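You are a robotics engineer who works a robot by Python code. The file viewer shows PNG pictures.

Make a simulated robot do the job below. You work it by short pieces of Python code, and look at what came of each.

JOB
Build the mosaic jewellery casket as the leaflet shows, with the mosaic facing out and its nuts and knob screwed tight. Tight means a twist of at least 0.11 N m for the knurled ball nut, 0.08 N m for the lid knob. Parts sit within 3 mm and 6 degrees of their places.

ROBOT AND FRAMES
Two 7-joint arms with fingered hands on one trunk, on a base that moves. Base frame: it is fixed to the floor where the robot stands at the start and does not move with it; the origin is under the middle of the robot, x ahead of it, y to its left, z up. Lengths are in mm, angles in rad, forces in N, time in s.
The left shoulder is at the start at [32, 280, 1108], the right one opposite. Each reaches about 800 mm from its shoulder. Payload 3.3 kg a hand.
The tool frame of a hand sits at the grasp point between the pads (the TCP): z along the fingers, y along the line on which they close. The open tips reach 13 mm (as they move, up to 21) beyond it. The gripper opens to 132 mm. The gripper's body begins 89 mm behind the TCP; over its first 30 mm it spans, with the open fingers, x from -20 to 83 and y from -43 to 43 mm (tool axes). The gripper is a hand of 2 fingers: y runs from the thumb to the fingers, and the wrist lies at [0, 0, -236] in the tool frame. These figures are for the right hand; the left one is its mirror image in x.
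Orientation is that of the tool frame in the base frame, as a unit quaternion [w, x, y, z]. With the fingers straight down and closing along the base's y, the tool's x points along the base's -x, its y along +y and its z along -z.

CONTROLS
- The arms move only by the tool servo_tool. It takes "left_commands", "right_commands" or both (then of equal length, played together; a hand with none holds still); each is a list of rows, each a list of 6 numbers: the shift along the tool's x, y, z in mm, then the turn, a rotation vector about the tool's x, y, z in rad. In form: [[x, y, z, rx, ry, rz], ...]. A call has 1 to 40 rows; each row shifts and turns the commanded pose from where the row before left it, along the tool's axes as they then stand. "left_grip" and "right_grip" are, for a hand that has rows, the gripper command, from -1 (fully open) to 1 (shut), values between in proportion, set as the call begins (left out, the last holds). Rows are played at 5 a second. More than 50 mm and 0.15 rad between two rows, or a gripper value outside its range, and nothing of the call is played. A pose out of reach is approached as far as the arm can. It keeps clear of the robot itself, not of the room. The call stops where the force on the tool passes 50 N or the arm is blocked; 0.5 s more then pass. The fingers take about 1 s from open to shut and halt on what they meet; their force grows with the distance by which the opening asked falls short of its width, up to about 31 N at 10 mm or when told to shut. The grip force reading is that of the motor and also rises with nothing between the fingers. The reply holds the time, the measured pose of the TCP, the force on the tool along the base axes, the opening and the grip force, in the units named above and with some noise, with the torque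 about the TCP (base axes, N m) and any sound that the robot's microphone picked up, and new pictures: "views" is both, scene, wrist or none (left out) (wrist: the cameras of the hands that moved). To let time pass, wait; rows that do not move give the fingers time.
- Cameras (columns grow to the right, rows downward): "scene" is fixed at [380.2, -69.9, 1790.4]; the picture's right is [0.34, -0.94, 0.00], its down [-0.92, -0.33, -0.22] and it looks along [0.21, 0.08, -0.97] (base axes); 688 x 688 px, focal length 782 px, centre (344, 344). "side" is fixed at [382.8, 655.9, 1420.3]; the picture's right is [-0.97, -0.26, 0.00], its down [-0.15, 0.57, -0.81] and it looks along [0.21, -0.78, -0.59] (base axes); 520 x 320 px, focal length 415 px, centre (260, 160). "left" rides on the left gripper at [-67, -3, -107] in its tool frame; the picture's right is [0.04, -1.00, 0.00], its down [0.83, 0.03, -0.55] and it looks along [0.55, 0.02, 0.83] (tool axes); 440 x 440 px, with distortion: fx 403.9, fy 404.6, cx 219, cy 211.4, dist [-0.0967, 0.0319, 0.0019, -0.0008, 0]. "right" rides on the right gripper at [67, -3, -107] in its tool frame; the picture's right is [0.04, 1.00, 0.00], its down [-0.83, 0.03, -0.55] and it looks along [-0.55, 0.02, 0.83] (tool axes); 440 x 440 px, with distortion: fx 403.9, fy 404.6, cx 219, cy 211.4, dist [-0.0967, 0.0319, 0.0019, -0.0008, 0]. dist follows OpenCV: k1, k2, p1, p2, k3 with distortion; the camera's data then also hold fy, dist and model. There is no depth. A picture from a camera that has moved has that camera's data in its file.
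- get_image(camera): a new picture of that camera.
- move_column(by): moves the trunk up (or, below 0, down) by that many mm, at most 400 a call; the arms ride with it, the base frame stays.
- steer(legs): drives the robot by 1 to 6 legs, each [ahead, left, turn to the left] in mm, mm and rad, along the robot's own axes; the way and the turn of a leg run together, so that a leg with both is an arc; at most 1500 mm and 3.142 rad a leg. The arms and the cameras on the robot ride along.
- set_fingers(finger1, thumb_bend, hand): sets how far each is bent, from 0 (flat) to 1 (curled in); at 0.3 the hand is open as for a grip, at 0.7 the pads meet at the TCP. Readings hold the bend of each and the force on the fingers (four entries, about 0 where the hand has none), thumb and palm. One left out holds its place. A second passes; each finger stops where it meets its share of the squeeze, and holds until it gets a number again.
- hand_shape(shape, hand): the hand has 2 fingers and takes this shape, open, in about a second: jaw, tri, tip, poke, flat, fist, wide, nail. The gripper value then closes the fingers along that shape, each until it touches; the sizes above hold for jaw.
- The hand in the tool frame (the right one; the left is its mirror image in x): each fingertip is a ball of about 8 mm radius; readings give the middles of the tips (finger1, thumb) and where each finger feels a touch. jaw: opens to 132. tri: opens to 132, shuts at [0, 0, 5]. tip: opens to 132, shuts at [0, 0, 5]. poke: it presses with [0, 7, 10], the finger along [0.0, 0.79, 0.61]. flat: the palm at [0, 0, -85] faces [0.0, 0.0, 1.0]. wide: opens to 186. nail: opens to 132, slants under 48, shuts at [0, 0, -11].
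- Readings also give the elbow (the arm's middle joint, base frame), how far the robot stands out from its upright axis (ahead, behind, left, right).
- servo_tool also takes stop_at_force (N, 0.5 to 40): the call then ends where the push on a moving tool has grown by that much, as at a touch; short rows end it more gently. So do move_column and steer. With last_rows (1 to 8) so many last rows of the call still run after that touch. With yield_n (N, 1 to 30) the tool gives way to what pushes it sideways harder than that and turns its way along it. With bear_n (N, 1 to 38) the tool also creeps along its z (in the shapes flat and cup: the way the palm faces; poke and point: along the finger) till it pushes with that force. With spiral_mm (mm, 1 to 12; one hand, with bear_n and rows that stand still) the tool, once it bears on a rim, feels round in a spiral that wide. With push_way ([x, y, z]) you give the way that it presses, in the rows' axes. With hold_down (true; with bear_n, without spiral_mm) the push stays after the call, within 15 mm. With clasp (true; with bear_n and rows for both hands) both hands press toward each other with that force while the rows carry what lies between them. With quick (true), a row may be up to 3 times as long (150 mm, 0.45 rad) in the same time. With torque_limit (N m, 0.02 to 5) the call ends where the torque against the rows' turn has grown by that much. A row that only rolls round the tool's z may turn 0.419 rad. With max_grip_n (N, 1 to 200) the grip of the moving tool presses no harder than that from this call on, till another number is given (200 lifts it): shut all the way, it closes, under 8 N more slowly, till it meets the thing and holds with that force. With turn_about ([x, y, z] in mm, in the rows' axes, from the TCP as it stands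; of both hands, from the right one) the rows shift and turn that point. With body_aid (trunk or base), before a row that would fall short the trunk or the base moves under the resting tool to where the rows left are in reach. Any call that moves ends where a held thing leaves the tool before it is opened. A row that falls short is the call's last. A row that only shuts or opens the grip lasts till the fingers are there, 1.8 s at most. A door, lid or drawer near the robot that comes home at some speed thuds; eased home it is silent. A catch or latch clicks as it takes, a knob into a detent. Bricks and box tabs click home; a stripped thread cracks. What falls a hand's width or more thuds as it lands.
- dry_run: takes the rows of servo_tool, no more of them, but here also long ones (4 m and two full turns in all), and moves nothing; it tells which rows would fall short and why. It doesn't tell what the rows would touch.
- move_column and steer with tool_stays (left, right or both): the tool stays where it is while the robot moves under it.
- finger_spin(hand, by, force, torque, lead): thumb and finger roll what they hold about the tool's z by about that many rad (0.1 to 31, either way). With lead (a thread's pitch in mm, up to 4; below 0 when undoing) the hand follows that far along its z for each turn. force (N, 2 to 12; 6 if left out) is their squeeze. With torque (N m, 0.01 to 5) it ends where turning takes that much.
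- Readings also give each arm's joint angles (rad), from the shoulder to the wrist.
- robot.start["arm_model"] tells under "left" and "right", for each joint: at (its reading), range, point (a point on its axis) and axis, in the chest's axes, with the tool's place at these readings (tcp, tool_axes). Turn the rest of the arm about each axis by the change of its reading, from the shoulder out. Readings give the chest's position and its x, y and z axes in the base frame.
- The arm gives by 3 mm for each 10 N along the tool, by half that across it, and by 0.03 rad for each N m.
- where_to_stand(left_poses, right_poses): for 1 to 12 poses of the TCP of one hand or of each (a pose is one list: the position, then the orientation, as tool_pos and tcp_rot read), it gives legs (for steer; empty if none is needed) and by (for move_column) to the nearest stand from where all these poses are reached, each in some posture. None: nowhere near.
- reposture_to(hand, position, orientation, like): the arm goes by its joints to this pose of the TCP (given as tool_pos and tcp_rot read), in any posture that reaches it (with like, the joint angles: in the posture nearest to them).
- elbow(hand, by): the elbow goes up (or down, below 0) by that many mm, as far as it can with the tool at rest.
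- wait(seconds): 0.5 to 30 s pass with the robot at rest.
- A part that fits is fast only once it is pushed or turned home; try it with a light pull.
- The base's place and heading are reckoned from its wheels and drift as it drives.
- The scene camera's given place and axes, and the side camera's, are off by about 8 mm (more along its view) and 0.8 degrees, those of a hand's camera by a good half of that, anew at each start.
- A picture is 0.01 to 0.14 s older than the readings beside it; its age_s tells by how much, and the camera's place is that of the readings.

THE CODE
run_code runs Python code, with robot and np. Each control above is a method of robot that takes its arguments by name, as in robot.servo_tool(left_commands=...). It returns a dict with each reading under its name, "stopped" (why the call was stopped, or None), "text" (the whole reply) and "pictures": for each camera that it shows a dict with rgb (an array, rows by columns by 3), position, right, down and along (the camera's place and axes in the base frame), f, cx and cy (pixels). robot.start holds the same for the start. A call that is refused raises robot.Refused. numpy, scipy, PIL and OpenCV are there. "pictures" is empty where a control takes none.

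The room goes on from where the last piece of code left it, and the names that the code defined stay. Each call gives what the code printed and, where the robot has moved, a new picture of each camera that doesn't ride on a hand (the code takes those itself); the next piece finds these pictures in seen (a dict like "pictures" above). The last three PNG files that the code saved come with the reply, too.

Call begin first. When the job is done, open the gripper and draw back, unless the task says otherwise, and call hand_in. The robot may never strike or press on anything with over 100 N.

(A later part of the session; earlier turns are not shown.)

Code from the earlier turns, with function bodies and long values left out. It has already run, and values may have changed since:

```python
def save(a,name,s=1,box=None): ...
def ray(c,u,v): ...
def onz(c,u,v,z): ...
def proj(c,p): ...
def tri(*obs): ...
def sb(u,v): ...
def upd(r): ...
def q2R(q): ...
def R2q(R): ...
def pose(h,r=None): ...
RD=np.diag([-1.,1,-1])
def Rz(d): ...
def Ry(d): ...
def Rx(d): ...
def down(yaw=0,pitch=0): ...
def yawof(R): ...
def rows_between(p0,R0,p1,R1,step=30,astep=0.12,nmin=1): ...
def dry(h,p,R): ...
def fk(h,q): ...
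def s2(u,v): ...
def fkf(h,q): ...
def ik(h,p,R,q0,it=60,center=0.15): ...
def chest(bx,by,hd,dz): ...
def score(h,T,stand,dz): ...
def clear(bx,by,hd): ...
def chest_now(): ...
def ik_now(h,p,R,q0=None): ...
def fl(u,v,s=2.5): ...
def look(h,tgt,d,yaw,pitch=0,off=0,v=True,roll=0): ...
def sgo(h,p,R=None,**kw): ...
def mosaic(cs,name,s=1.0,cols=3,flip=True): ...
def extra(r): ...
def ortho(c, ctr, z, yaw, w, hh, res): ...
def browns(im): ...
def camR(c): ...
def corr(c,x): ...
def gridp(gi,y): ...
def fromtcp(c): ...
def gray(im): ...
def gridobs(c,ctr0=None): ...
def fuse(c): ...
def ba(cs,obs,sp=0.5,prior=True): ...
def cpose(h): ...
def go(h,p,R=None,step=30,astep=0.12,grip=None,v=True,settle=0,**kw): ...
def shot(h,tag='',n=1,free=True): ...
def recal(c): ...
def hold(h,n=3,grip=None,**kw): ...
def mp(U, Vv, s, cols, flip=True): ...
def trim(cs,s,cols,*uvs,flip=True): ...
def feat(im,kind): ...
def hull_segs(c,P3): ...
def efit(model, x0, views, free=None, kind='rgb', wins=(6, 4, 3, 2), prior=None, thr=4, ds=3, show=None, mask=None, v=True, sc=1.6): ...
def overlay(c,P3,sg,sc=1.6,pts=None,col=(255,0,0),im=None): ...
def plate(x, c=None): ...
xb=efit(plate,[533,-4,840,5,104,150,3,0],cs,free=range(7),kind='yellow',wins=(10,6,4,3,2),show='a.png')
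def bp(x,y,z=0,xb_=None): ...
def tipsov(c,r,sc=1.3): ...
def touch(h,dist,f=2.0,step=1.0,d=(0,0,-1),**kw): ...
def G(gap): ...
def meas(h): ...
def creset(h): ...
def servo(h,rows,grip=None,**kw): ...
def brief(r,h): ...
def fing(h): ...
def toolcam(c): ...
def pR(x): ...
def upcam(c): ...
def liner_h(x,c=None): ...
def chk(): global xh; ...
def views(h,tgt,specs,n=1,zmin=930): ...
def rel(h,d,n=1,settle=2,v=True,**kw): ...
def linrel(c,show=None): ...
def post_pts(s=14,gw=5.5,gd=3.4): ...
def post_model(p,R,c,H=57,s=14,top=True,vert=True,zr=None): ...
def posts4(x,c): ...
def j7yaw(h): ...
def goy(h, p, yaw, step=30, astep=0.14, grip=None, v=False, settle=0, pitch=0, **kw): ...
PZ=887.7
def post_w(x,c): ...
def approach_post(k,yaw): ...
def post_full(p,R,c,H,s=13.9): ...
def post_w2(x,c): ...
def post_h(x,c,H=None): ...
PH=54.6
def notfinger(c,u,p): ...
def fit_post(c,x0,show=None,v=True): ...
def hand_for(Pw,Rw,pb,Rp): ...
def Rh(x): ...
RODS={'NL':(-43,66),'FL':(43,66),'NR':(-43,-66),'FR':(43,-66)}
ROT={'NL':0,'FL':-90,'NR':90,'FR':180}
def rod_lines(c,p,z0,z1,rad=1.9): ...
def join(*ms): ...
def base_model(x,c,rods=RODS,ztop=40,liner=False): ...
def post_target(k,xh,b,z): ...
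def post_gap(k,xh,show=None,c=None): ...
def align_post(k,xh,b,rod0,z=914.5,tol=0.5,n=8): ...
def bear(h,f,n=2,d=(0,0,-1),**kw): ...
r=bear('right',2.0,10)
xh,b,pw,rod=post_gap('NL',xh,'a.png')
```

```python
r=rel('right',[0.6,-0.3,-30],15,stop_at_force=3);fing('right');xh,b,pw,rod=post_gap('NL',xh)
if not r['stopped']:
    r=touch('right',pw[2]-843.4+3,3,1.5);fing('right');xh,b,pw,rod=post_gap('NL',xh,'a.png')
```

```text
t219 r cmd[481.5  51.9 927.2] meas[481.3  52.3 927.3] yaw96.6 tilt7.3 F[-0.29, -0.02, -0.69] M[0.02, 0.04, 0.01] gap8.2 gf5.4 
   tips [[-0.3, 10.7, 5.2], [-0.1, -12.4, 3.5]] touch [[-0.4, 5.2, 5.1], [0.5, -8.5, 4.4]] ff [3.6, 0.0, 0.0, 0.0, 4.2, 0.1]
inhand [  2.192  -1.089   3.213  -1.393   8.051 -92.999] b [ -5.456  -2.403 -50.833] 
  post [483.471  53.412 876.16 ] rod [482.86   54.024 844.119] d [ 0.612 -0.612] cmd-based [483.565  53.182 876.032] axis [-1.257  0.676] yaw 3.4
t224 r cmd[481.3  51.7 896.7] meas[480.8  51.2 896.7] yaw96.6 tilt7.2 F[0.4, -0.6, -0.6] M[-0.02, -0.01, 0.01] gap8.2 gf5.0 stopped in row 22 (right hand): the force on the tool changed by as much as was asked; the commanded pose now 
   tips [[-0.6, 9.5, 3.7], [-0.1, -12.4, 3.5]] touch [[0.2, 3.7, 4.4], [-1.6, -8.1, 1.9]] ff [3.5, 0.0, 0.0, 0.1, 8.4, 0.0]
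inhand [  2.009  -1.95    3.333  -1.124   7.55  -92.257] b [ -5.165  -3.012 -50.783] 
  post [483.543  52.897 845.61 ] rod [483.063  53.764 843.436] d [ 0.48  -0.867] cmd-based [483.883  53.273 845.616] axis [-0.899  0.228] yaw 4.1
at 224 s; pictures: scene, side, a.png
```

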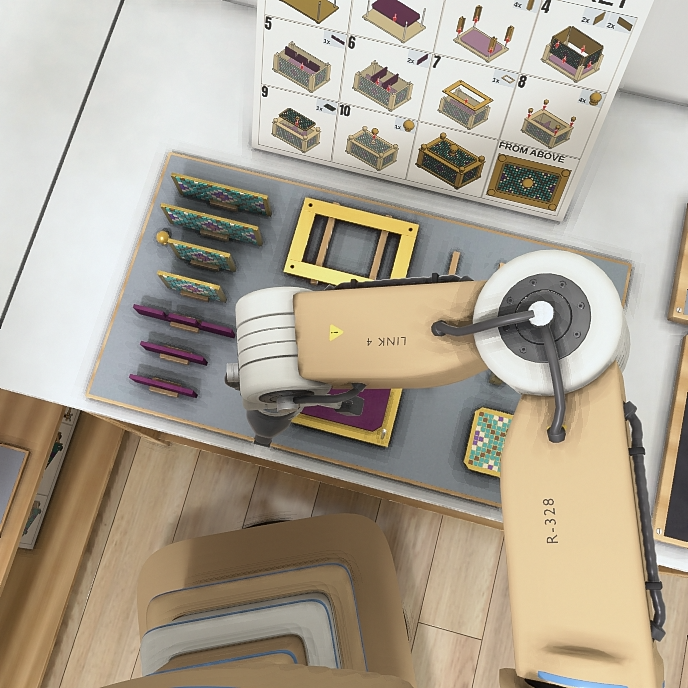

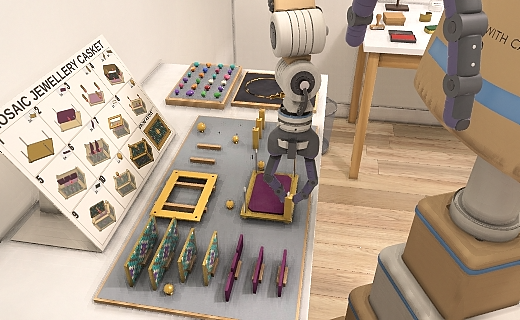

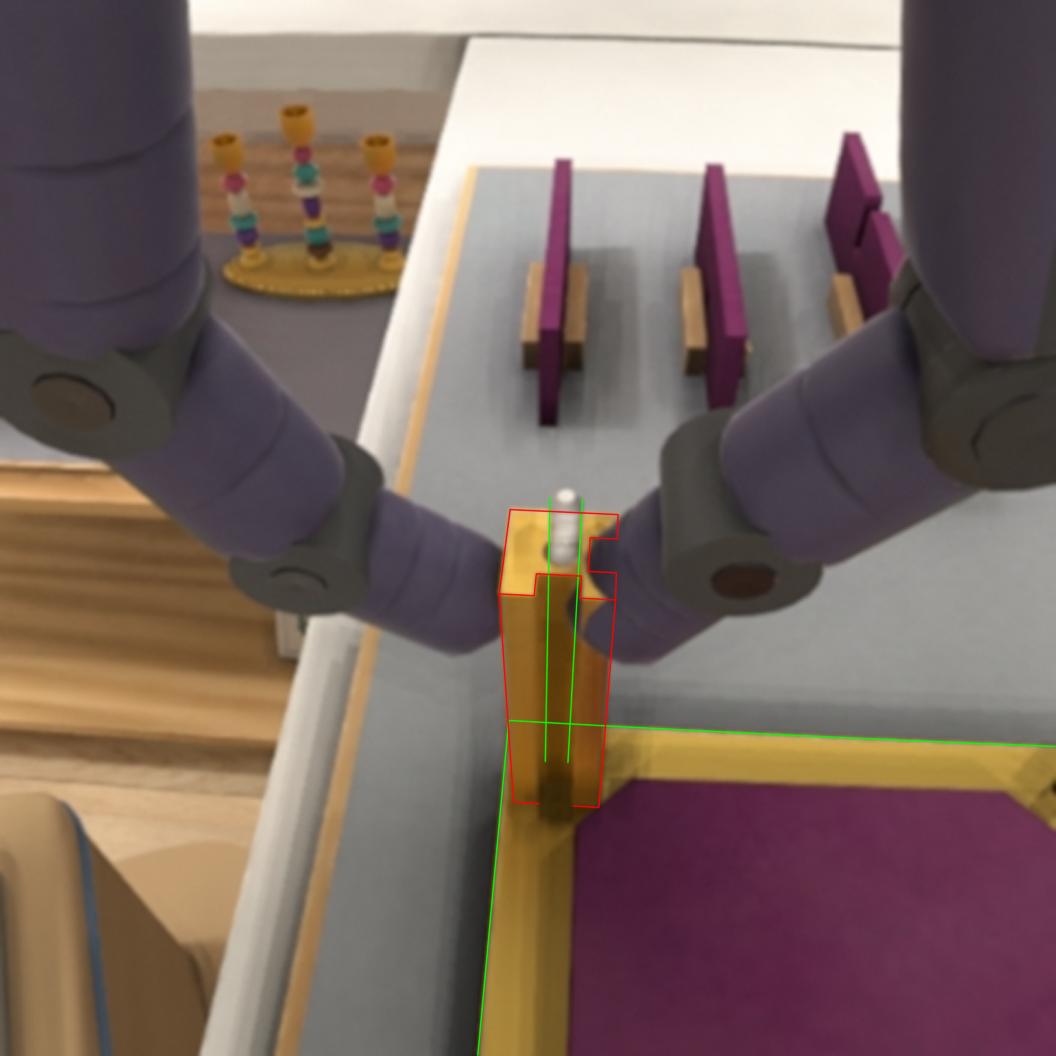

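```python
r=hold('right',3,grip=G(14));r=hold('right',4,grip=G(34));fing('right')
def placed_post(k,c,show=None):
    x=efit(lambda x,c:base_model(x,c,[],30),xb[:4],[c],wins=(4,3,2),ds=2,mask=notfinger,prior=[2,2,0.1,0.3],v=False)
    y=efit(lambda x,c:post_model(x[:3],Rz(x[3]),c,H=30,s=13.9),np.r_[bp(*RODS[k],PH,x),x[3]+ROT[k]],[c],wins=(6,4,3,2,2),ds=1.5,mask=notfinger,show=show,sc=2,v=False)
    print('base',x,'post',y,'local',Rz(-x[3])@(y[:3]-x[:3]),'yaw err',y[3]-x[3]-ROT[k]);return y
c=shot('right',n=2);placed_post('NL',c,'a.png')
rel('right',[0,0,70],4)
```

```text
t225 r cmd[481.3  51.7 896.7] meas[480.8  51.2 896.7] yaw96.6 tilt7.2 F[-0.52, -0.22, -0.41] M[0.01, -0.02, 0.0] gap13.1 gf0.1 
t227 r cmd[481.3  51.7 896.7] meas[480.8  51.2 896.7] yaw96.6 tilt7.3 F[-0.01, 0.03, 0.01] M[0.02, -0.01, 0.01] gap33.0 gf0.0 
   tips [[0.2, 25.6, 4.4], [-0.1, -25.5, 5.2]] touch None ff [0.0, 0.0, 0.1, 0.0, 0.1, 0.0]
base [532.05   -9.935 843.398   5.051] post [483.133  52.294 899.377   5.602] local [-43.248  66.295  55.979] yaw err 0.5507770627544684
t228 r cmd[480.8  51.3 967.2] meas[479.6  50.4 967.9] yaw96.6 tilt7.3 F[-0.31, -0.09, 0.06] M[0.02, 0.01, 0.04] gap33.0 gf0.0
at 228 s; pictures: scene, side, a.png
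```

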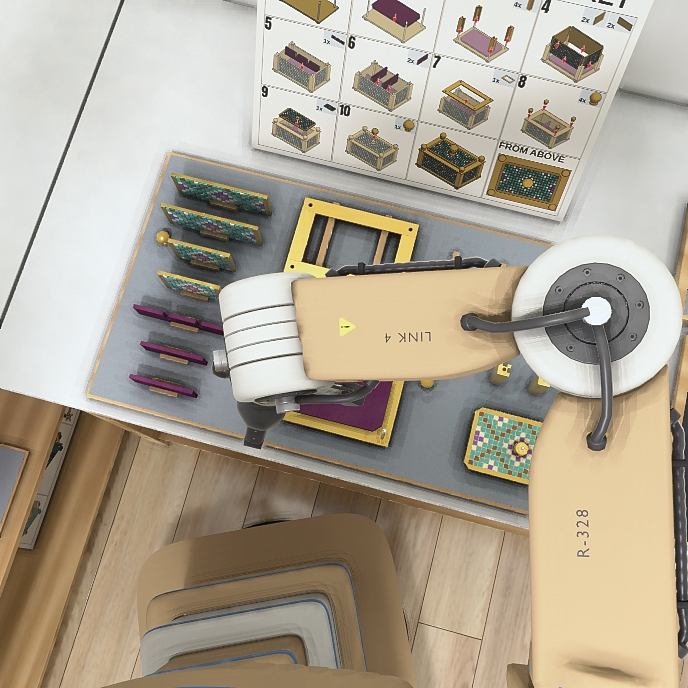

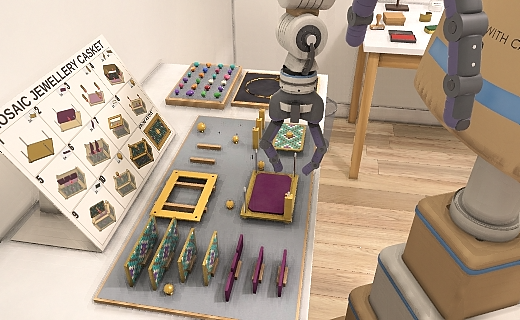

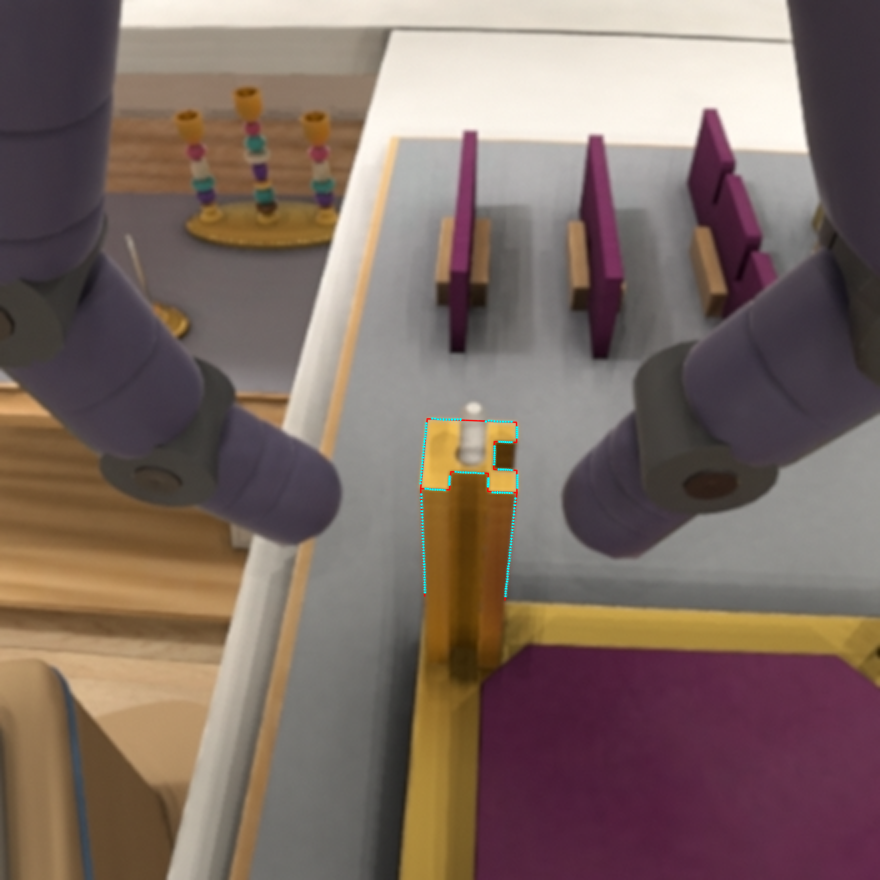

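```python
def pick_post(k,yaw,f=4):
    c,c2,x=approach_post(k,yaw)
    for i in range(3):
        x=efit(post_w2,np.r_[x[:2],PZ,5,PH],[c2],free=[0,1,2,3],wins=(6,4,2,2),ds=1.5,mask=notfinger,v=False,prior=[3,3,0.5,5])
        e=c2['Rt'].T@(x[:3]-c2['tcp']);print('in tool',e,x[3])
        if abs(e[0])<0.6 and abs(e[1]+0.3)<0.7:break
        rel('right',c2['Rt']@np.array([e[0],e[1]+0.3,0])*0.7,v=False);c2=shot('right',n=2)
    r=servo('right',[[0]*6]*3,grip=G(22),max_grip_n=f)
    r=hold('right',13,grip=G(0),max_grip_n=f);fing('right')
    xh,b=fit_post(shot('right',n=2),[0,0,4.3,0,0,5-yaw])
    rel('right',[0,0,10],4,v=False);rel('right',[0,0,97],8);fing('right')
    return fit_post(shot('right',n=2),xh)
def carry_post(k,xh,b,hyaw):
    p,R=post_target(k,xh,b,95);goy('right',p,hyaw,step=20,astep=0.1)
    c=shot('right',n=2);xh,b=fit_post(c,xh)
    p,R=post_target(k,xh,b,78);go('right',p,R,step=6,astep=0.03,settle=2,v=False)
    return post_gap(k,xh,'a.png')
xh,b=pick_post(1,95)
xh,b,pw,rod=carry_post('FL',xh,b,5)
```

```text
fit [ 612.395 -185.148  887.7      5.134] n [129] med res 0.16
t234 r cmd[ 612.2 -185.5  882.9] meas[ 612.  -185.6  882.4] yaw95.1 tilt0.3 F[-0.16, 0.21, 0.17] M[-0.01, 0.02, 0.02] gap34.8 gf0.0 
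fit [ 612.758 -186.009  887.7      5.137] n [164] med res 0.17
in tool [ 0.465 -0.597 -5.117]
   tips [[0.2, 26.1, 6.5], [-0.1, -27.1, 6.0]] touch None ff [0.0, 0.0, 0.1, 0.2, 0.0, 0.0]
in tool [ 0.33  -0.596 -4.883] 5.238642469357397
t239 r cmd[ 612.2 -185.5  882.9] meas[ 612.  -185.6  882.4] yaw95.1 tilt0.3 F[0.16, 0.03, 0.13] M[0.01, 0.01, -0.01] gap8.5 gf3.9 
   tips [[0.4, 12.7, 5.4], [0.5, -13.4, 5.0]] touch [[0.3, 7.2, 5.6], [-0.3, -6.7, 5.2]] ff [4.5, 0.0, 0.0, 0.0, 4.7, 0.0]
fit [ -0.634   1.057   5.324  -1.882   0.092 -89.811] n [243] med res 0.12
   bottom [ -0.722  -0.736 -49.247]
t242 r cmd[ 612.4 -185.5  989.8] meas[ 612.6 -185.9  990.1] yaw95.1 tilt0.5 F[-0.17, -0.34, -0.3] M[0.01, 0.01, -0.01] gap8.5 gf3.9 
   tips [[0.4, 12.7, 5.4], [0.5, -13.4, 5.0]] touch [[-0.4, 7.2, 4.4], [-0.3, -7.2, 5.0]] ff [4.5, 0.1, 0.0, 0.1, 4.6, 0.0]
fit [ -0.503   0.953   5.124  -1.337   0.525 -89.932] n [242] med res 0.28
   bottom [ -1.003  -0.321 -49.459]
fit [ -0.366   0.942   4.992  -1.371   0.649 -89.942] n [231] med res 0.23
   bottom [ -0.985  -0.365 -49.589]
inhand [ -0.286   0.943   4.881  -1.367   0.773 -89.949] b [ -1.022  -0.359 -49.698] 
  post [569.361  61.488 921.422] rod [569.762  61.483 843.413] d [-0.402  0.005] cmd-based [569.161  60.938 921.316] axis [ 0.116 -0.046] yaw -85.0
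at 247 s; pictures: scene, side, a.png
```

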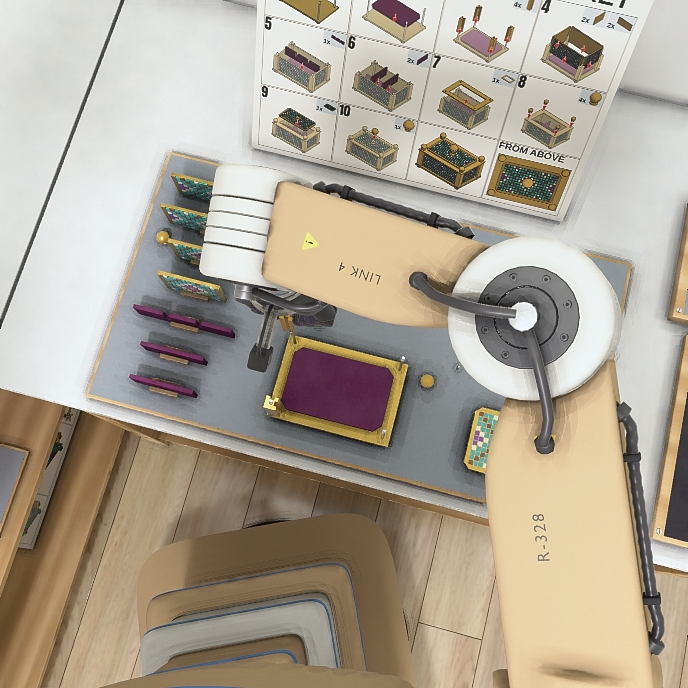

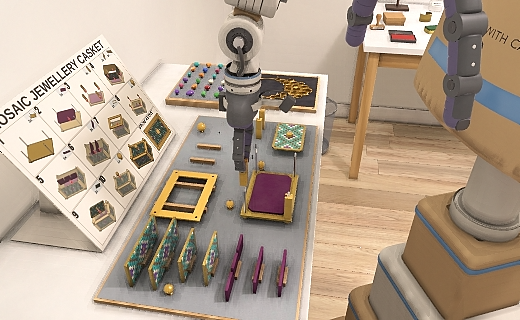

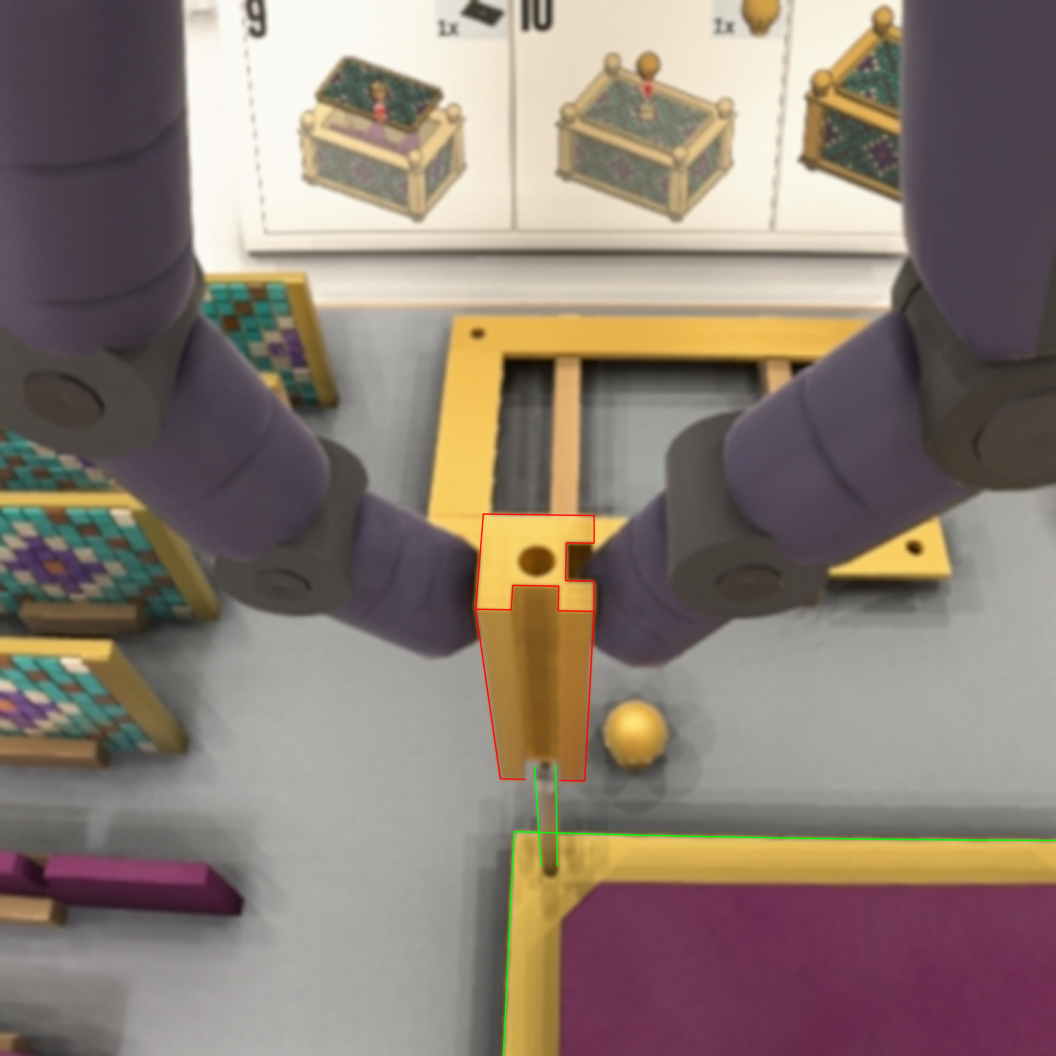

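```python
def insert_post(k,xh,b,rod):
    rod0=(bp(*RODS[k])+rod)/2
    xh,b,d=align_post(k,xh,b,rod0[:2],z=914,tol=0.55,n=6)
    r=bear('right',2.0,13);xh,b,pw,rod=post_gap(k,xh,'a.png')
    if pw[2]>908.5: print('NOT IN');return xh,b,False
    r=rel('right',[0,0,-(pw[2]-848)],25,stop_at_force=3);xh,b,pw,rod=post_gap(k,xh,'a.png')
    if r['stopped']: return xh,b,False
    r=bear('right',1.5,8);xh,b,pw,rod=post_gap(k,xh,'a.png');fing('right')
    return xh,b,True
xh,b,ok=insert_post('FL',xh,b,rod)
```

```text
inhand [ -0.227   0.936   4.776  -1.368   0.828 -90.069] b [ -1.016  -0.368 -49.803] 
  post [569.233  61.164 913.34 ] rod [569.207  61.152 843.415] d [0.026 0.012] cmd-based [569.436  61.138 913.788] axis [ 0.246 -0.134] yaw -85.0
t251 r cmd[570.7  60.7 954.2] meas[570.7  60.7 954.2] yaw4.9 tilt1.5 F[0.12, 0.1, -0.6] M[-0.01, 0.02, -0.02] gap8.4 gf4.2 
inhand [  0.136   0.932   4.329  -1.302   1.827 -90.021] b [ -1.605  -0.308 -50.23 ] 
  post [569.507  61.511 903.946] rod [569.624  61.685 843.413] d [-0.117 -0.174] cmd-based [569.51   61.495 903.937] axis [ 1.296 -0.01 ] yaw -84.9
t256 r cmd[570.7  60.7 912.2] meas[569.9  59.7 912.2] yaw4.9 tilt1.5 F[-2.7, 2.1, -2.3] M[0.0, -0.01, -0.03] gap6.0 gf3.5 stopped in row 21 (right hand): the force on the tool changed by as much as was asked; the commanded pose now 
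inhand [ -0.588   1.834   4.166  -1.188   2.056 -89.907] b [ -2.547   0.702 -50.387] 
  post [567.752  61.557 861.855] rod [569.257  62.042 843.411] d [-1.505 -0.485] cmd-based [568.483  62.421 861.838] axis [ 1.475 -0.163] yaw -84.9
at 256 s; pictures: scene, side, a.png
```

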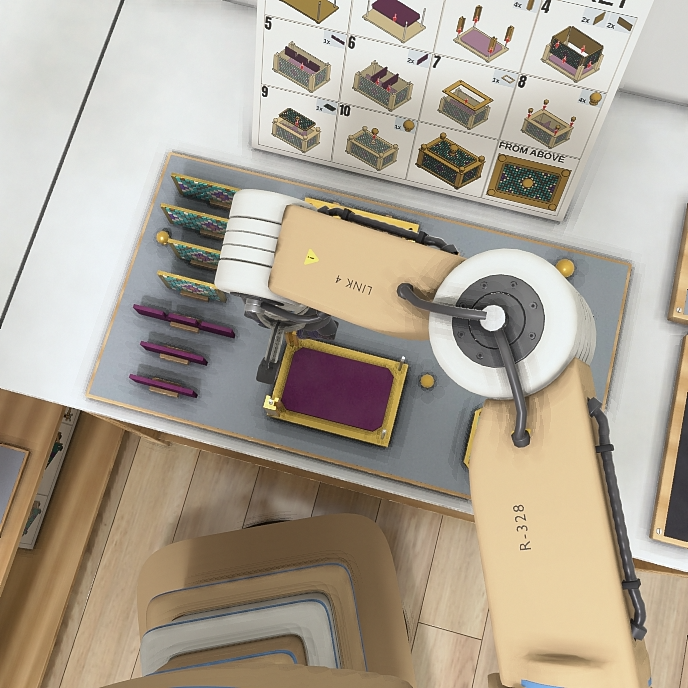

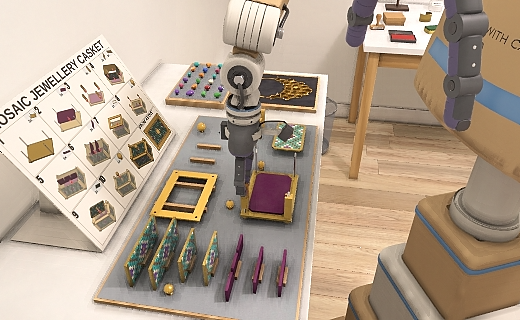

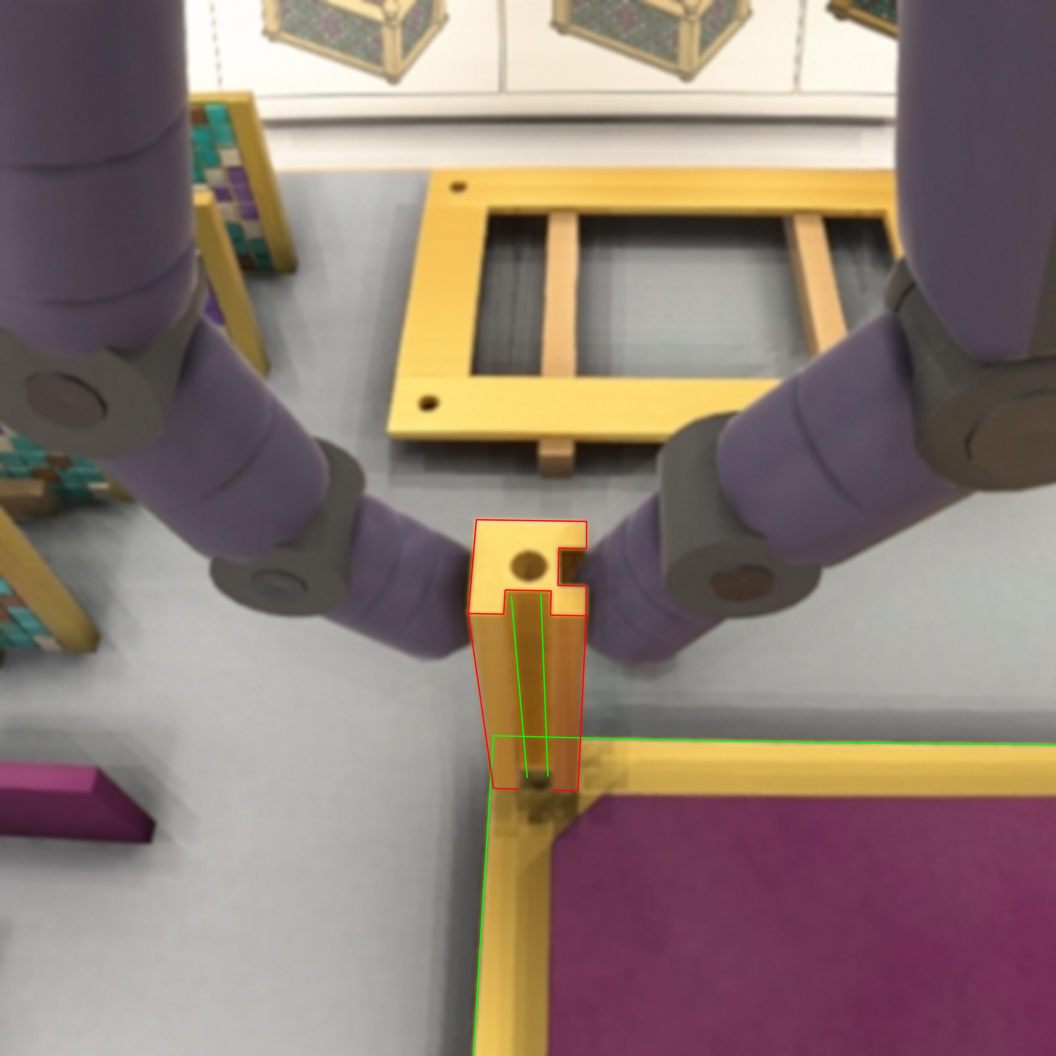

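```python
def slide_down(h,dist,f=3,step=1.5,tries=6):
    z0=cpose(h)[0][2]
    for i in range(tries):
        F=np.array(servo(h,[[0]*6]*3)[h+'_mean force']);lat=np.r_[F[:2],0]
        if np.linalg.norm(lat)>0.8: rel(h,np.clip(lat*0.3,-1,1),v=False)
        left=cpose(h)[0][2]-(z0-dist)
        if left<0.4:return True
        r=touch(h,left,f,step)
        if not r['stopped']:return True
    return False
slide_down('right',16.5);r=bear('right',1.5,8);xh,b,pw,rod=post_gap('FL',xh);fing('right')
```

```text
t260 r cmd[569.4  60.6 896.5] meas[568.9  60.9 896.5] yaw4.9 tilt1.5 F[-0.8, -1.7, 0.6] M[-0.04, -0.01, 0.03] gap5.9 gf3.5 stopped in row 12 (right hand): the force on the tool changed by as much as was asked; the commanded pose now 
t262 r cmd[568.8  60.5 895.9] meas[568.4  60.8 896.3] yaw4.9 tilt1.5 F[0.3, -0.7, 0.7] M[0.01, 0.01, -0.02] gap5.9 gf4.2 
t264 r cmd[569.6  60.4 895.6] meas[569.6  60.4 895.6] yaw4.9 tilt1.5 F[0.27, -0.41, 0.63] M[-0.01, 0.03, 0.0] gap7.0 gf4.2 
inhand [ -0.379   0.835   4.676  -1.52    0.658 -89.387] b [ -1.007  -0.613 -49.901] 
  post [569.086  60.984 845.665] rod [569.871  60.987 843.412] d [-0.784 -0.003] cmd-based [569.039  60.958 845.716] axis [0.04  0.174] yaw -84.4
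   tips [[0.2, 12.7, 5.4], [-0.1, -13.2, 5.4]] touch [[0.2, 6.6, 5.2], [0.1, -6.8, 4.6]] ff [5.0, 0.0, 0.0, 0.0, 5.7, 0.0]
at 264 s; pictures: scene, side
```

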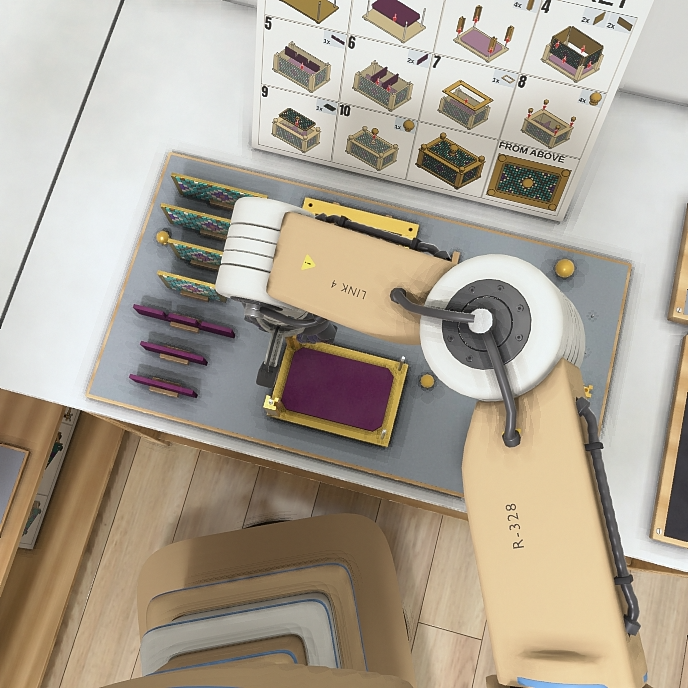

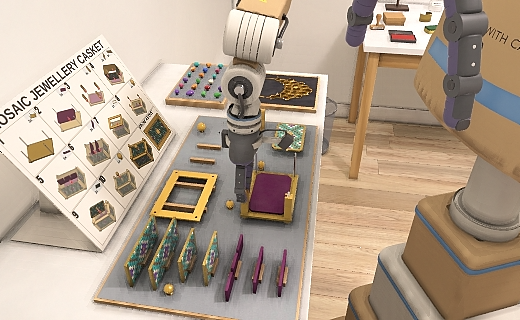

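```python
def release_post(k):
    servo('right',[[0]*6]*3,grip=G(14));servo('right',[[0]*6]*4,grip=G(34))
    c=shot('right',n=2);placed_post(k,c,'b.png');rel('right',[0,0,70],4,v=False)
release_post('FL')
xh,b=pick_post(2,95)
xh,b,pw,rod=carry_post('NR',xh,b,185)
```

```text
base [532.695  -8.423 843.401   4.899] post [569.824  61.234 899.616 -84.409] local [42.942 66.232 56.215] yaw err 0.6920033286400837
fit [ 616.698 -233.012  887.7      5.286] n [129] med res 0.16
t274 r cmd[ 616.6 -233.3  883.2] meas[ 616.7 -233.8  884. ] yaw94.9 tilt0.3 F[-0.16, 0.1, -0.27] M[-0.01, -0.04, 0.02] gap35.4 gf0.0 
fit [ 617.42  -233.262  887.7      5.104] n [162] med res 0.11
in tool [-0.326 -0.769 -3.956]
   tips [[-0.1, 26.7, 5.4], [0.3, -26.1, 5.6]] touch None ff [0.1, 0.0, 0.1, 0.1, 0.1, 0.1]
in tool [-0.417 -0.768 -3.791] 5.139677454427661
t279 r cmd[ 616.6 -233.3  883.2] meas[ 616.7 -233.8  884. ] yaw94.8 tilt0.3 F[0.02, 0.16, 0.18] M[0.01, -0.02, -0.01] gap9.9 gf4.1 
   tips [[-0.1, 13.9, 5.1], [-0.2, -12.8, 5.0]] touch [[0.1, 8.5, 5.1], [0.1, -6.2, 4.6]] ff [4.0, 0.0, 0.1, 0.0, 4.4, 0.1]
fit [ -0.395   1.638   4.915  -2.627   1.137 -90.154] n [227] med res 0.25
   bottom [ -1.479  -0.864 -49.617]
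t283 r cmd[ 616.6 -233.8  990.6] meas[ 617.3 -234.7  991.3] yaw94.8 tilt0.3 F[-0.06, -0.1, -0.62] M[0.0, 0.0, -0.01] gap9.8 gf4.4 
   tips [[-0.1, 13.9, 5.1], [-0.2, -12.8, 5.0]] touch [[0.1, 8.3, 5.0], [-0.2, -5.1, 5.5]] ff [4.0, 0.0, 0.0, 0.0, 4.1, 0.0]
fit [  0.007   1.56    4.229  -2.092  -0.024 -90.771] n [234] med res 0.20
   bottom [  0.029  -0.433 -50.335]
fit [  0.545   1.593   3.327  -1.966   0.754 -91.085] n [239] med res 0.19
   bottom [ -0.174  -0.28  -51.236]
inhand [  0.367   1.55    3.603  -1.954   0.707 -90.97 ] b [ -0.307  -0.311 -50.962] 
  post [494.678 -78.424 921.377] rod [495.53  -78.802 843.402] d [-0.852  0.378] cmd-based [495.061 -78.229 921.611] axis [-0.218 -0.268] yaw 95.3
at 288 s; pictures: scene, side, b.png, a.png
```

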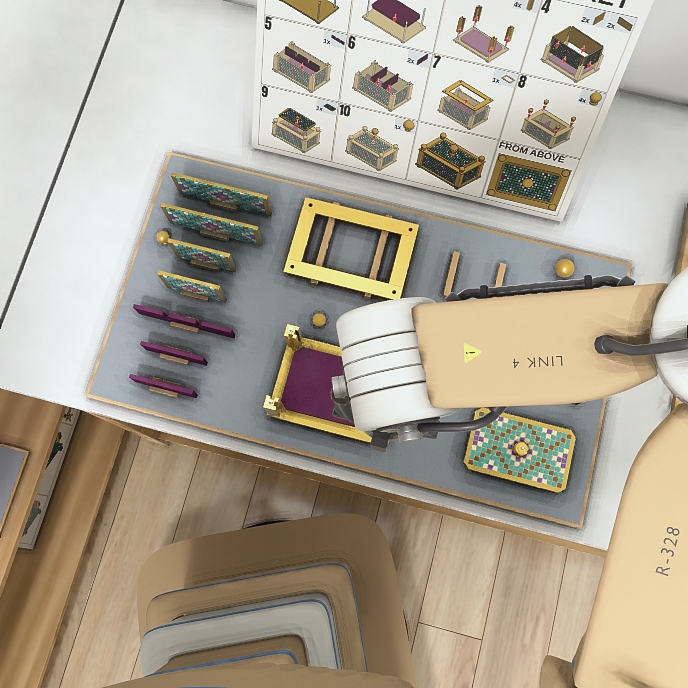

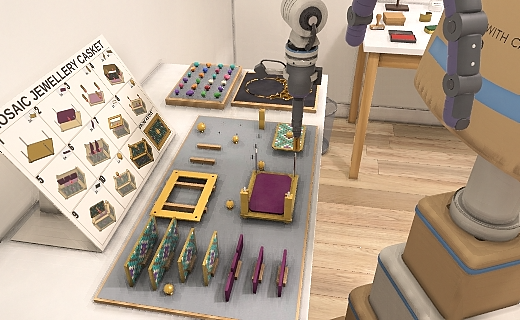

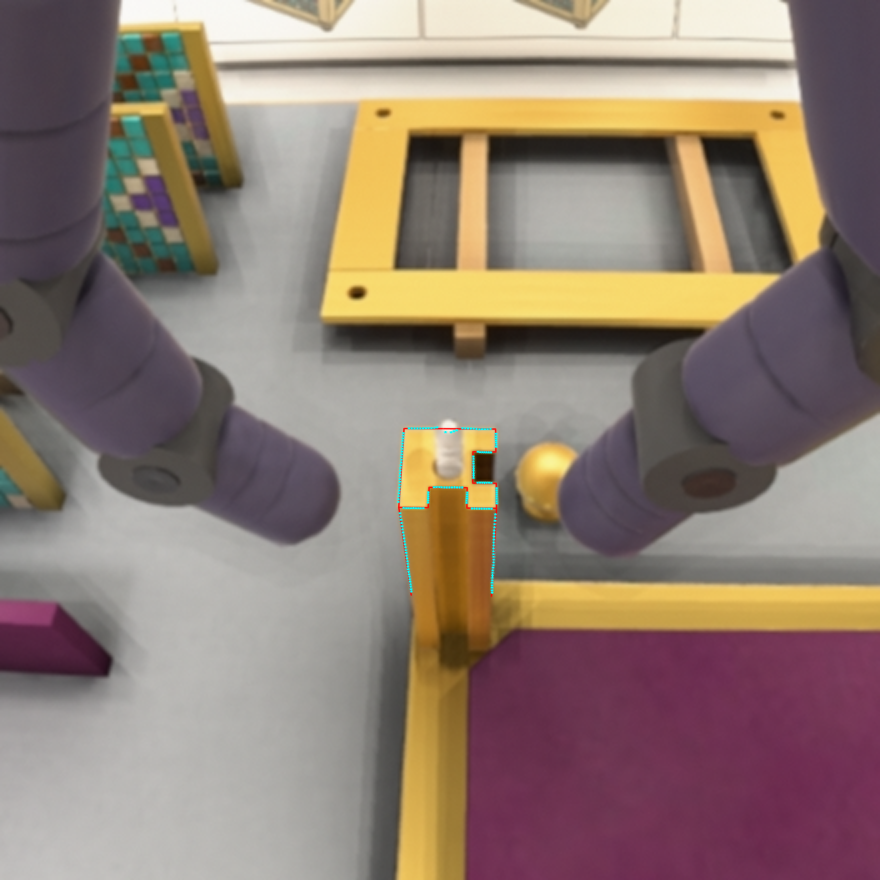

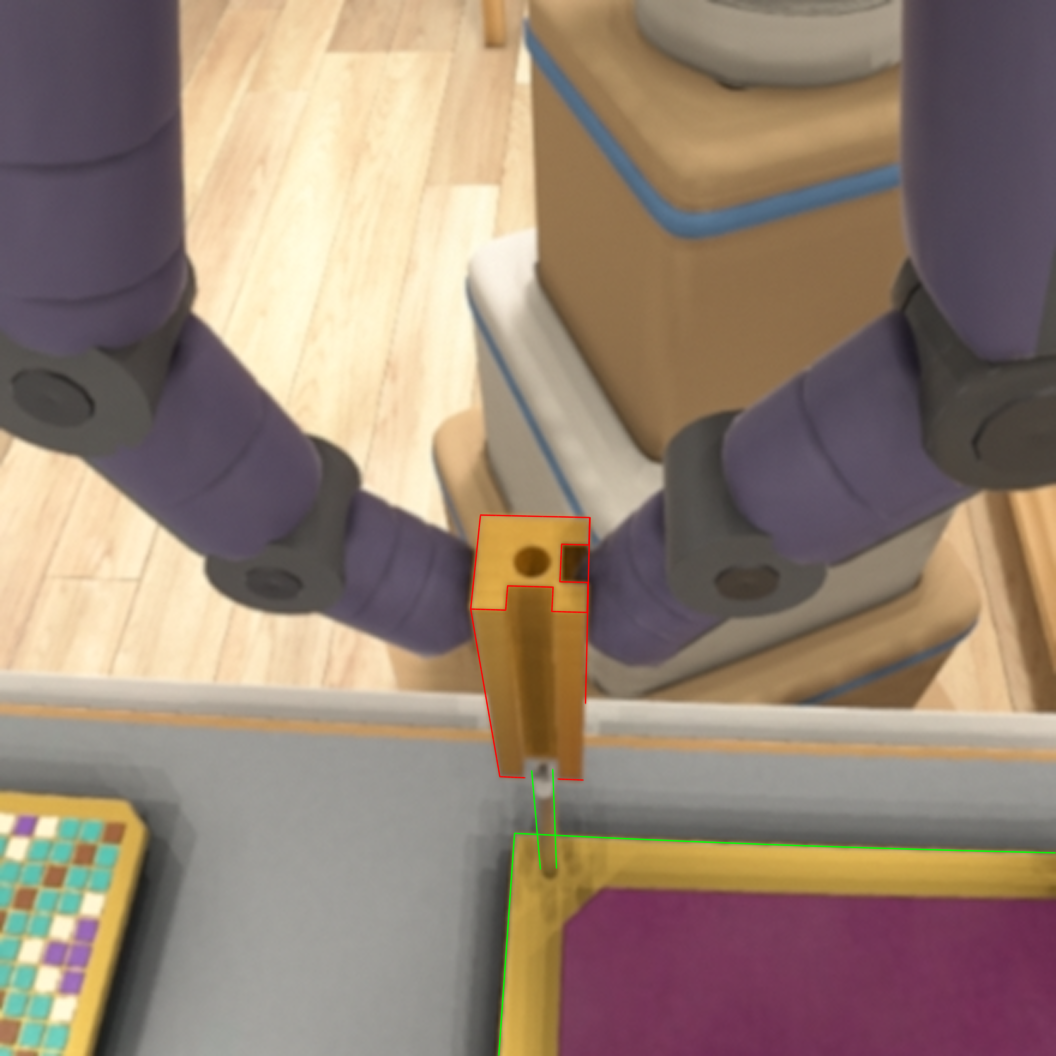

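```python
def insert_post(k,xh,b,rod):
    rod0=(bp(*RODS[k])+rod)/2
    xh,b,d=align_post(k,xh,b,rod0[:2],z=914,tol=0.55,n=6)
    r=bear('right',2.0,13);xh,b,pw,rod=post_gap(k,xh,'a.png')
    if pw[2]>908.5: print('NOT IN');return xh,b,False
    ok=slide_down('right',pw[2]-847.5,3,2)
    r=bear('right',1.5,8);xh,b,pw,rod=post_gap(k,xh,'a.png');fing('right')
    return xh,b,pw[2]<847
xh,b,ok=insert_post('NR',xh,b,rod);print(ok)
if ok: release_post('NR')
```

```text
inhand [  0.45    1.556   3.497  -1.982   0.881 -90.897] b [ -0.39   -0.332 -51.064] 
  post [494.793 -77.299 913.792] rod [494.948 -79.228 843.404] d [-0.155  1.929] cmd-based [495.247 -78.276 913.879] axis [-0.341 -0.39 ] yaw 95.5
inhand [  0.365   1.572   3.615  -2.018   0.813 -91.075] b [ -0.41   -0.35  -50.946] 
  post [494.239 -78.428 914.122] rod [495.106 -79.172 843.405] d [-0.867  0.744] cmd-based [495.168 -79.171 914.117] axis [ 0.267 -0.162] yaw 94.8
inhand [  0.364   1.58    3.632  -1.992   0.885 -90.841] b [ -0.48   -0.318 -50.928] 
  post [494.81  -78.443 915.119] rod [494.858 -78.353 843.405] d [-0.048 -0.09 ] cmd-based [495.502 -79.351 914.215] axis [0.043 0.277] yaw 95.4
t294 r cmd[495.5 -76.7 956.6] meas[495.5 -76.7 956.6] yaw-173.7 tilt2.6 F[-0.05, 0.09, -0.88] M[-0.02, -0.02, -0.03] gap9.8 gf4.0 
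inhand [  0.508   1.578   3.45   -2.004   1.37  -90.761] b [ -0.798  -0.331 -51.101] 
  post [495.628 -78.486 905.49 ] rod [495.897 -78.585 843.405] d [-0.269  0.099] cmd-based [495.604 -78.512 905.538] axis [-0.434  0.304] yaw 95.5
t299 r cmd[495.5 -76.7 914.2] meas[495.3 -76.1 914.2] yaw-173.7 tilt2.6 F[2.6, -1.1, -1.8] M[-0.03, 0.0, -0.04] gap9.9 gf4.6 stopped in row 23 (right hand): the force on the tool changed by as much as was asked; the commanded pose now 
t303 r cmd[495.  -76.3 899.1] meas[493.6 -75.8 899.5] yaw-173.7 tilt2.5 F[2.3, -0.2, 0.7] M[0.01, -0.01, -0.01] gap9.9 gf3.3 
t304 r cmd[494.5 -76.8 897.5] meas[494.5 -76.8 897.5] yaw-173.7 tilt2.5 F[2.78, -0.96, 0.21] M[0.03, -0.05, -0.01] gap9.9 gf3.9 
inhand [ -0.306   2.008   3.769  -2.447   1.379 -89.826] b [ -1.62   -0.323 -50.765] 
  post [495.562 -78.365 846.71 ] rod [495.357 -79.092 843.342] d [0.205 0.727] cmd-based [495.526 -78.392 846.745] axis [-0.453 -0.24 ] yaw 96.6
   tips [[-0.1, 13.9, 5.1], [0.2, -11.6, 4.3]] touch [[-0.2, 7.9, 4.7], [-1.5, -5.8, 4.6]] ff [4.7, 0.1, 0.0, 0.1, 4.0, 0.0]
True
base [531.516  -9.076 843.401   4.979] post [494.317 -78.119 899.697  96.163] local [-43.05  -65.554  56.297] yaw err 1.1840713513177548
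at 308 s; pictures: scene, side, a.png, b.png
```

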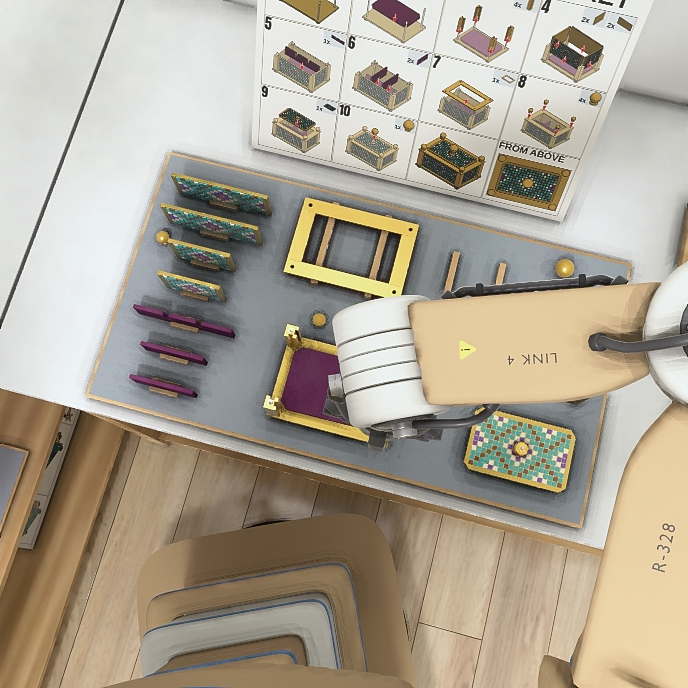

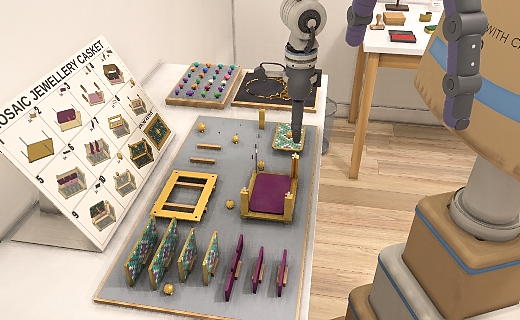

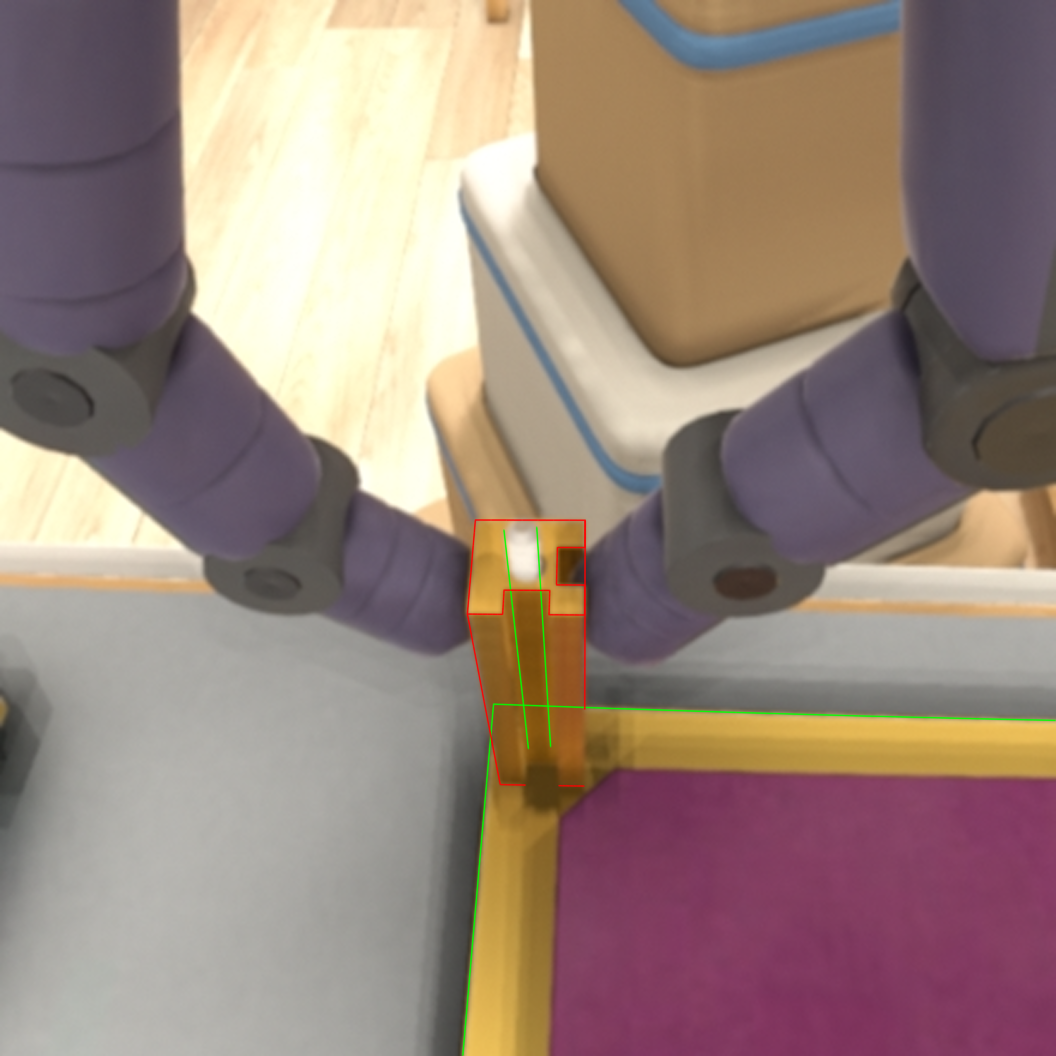

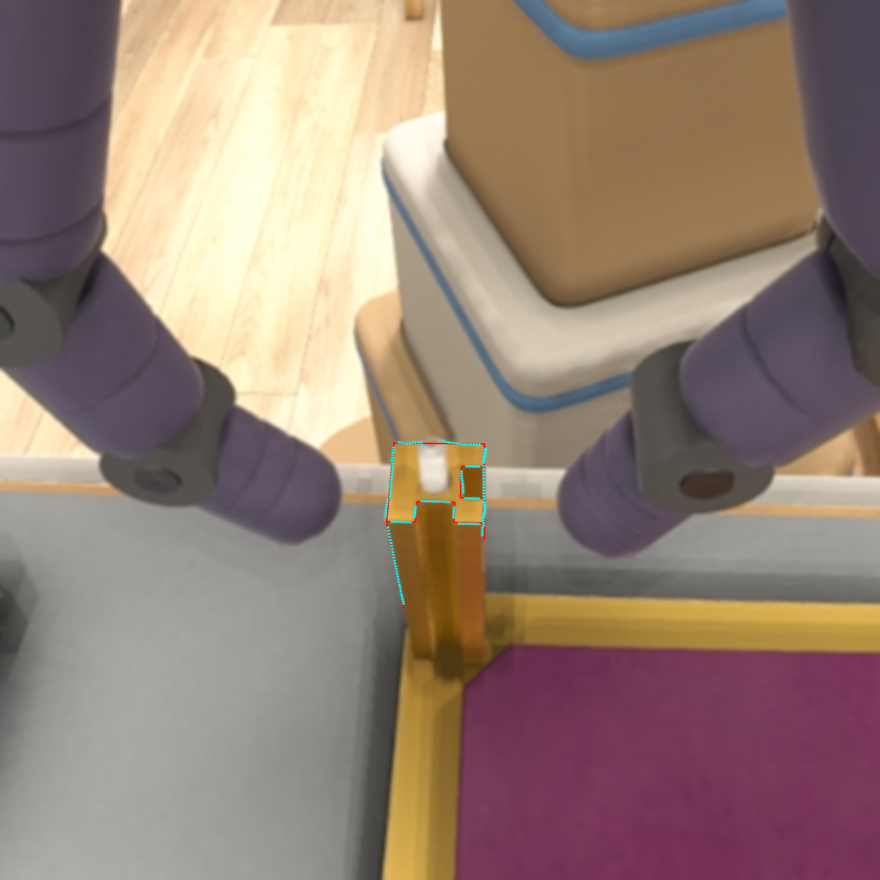

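```python
xh,b=pick_post(3,185)
xh,b,pw,rod=carry_post('FR',xh,b,5)
```

```text
fit [ 621.86  -281.329  887.7      5.143] n [129] med res 0.42
t314 r cmd[ 621.2 -281.2  883.1] meas[ 620.8 -281.6  883.3] yaw-175.2 tilt0.1 F[0.08, -0.21, -0.03] M[-0.02, 0.03, 0.03] gap35.0 gf0.0 
fit [ 622.473 -281.189  887.7      5.769] n [151] med res 0.53
in tool [ 1.558 -0.15  -4.507]
   tips [[0.5, 26.3, 4.9], [0.2, -25.9, 5.3]] touch None ff [0.0, 0.0, 0.0, 0.0, 0.1, 0.1]
in tool [ 1.113 -0.185 -3.742] 5.4201149399160276
in tool [ 0.547 -0.708 -4.235] 5.434653167986674
t319 r cmd[ 621.7 -281.3  882.9] meas[ 620.6 -281.6  882.5] yaw-175.2 tilt0.1 F[-0.08, 0.24, 0.02] M[0.03, 0.01, -0.03] gap10.8 gf4.4 
   tips [[0.7, 12.9, 5.2], [0.8, -12.6, 5.2]] touch [[-0.1, 6.7, 5.1], [-0.5, -7.1, 4.8]] ff [3.6, 0.0, 0.0, 0.1, 3.5, 0.1]
fit [   0.313    1.545    3.682   -2.14     1.036 -180.982] n [242] med res 0.12
   bottom [ -0.674  -0.493 -50.871]
t322 r cmd[ 621.6 -281.3  989.5] meas[ 621.  -281.6  988.1] yaw-175.1 tilt0.0 F[-0.12, -0.28, -0.03] M[0.0, 0.0, -0.01] gap10.8 gf3.9 
   tips [[0.7, 12.9, 5.2], [0.8, -12.6, 5.2]] touch [[0.1, 8.2, 4.3], [-0.1, -5.4, 5.0]] ff [3.6, 0.0, 0.1, 0.1, 3.4, 0.0]
fit [   1.123    1.553    2.298   -2.146    1.126 -181.189] n [228] med res 0.23
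   bottom [  0.05   -0.491 -52.254]
fit [  -0.399    1.403    4.625   -1.881    0.756 -181.224] n [237] med res 0.27
   bottom [ -1.119  -0.389 -49.941]
inhand [  -0.453    1.414    4.712   -1.955    0.717 -181.21 ] b [ -1.137  -0.449 -49.852] 
  post [580.343 -70.359 921.742] rod [580.673 -69.971 843.415] d [-0.33  -0.388] cmd-based [580.632 -70.672 921.537] axis [-0.175  0.158] yaw -174.8
at 331 s; pictures: scene, side, a.png
```

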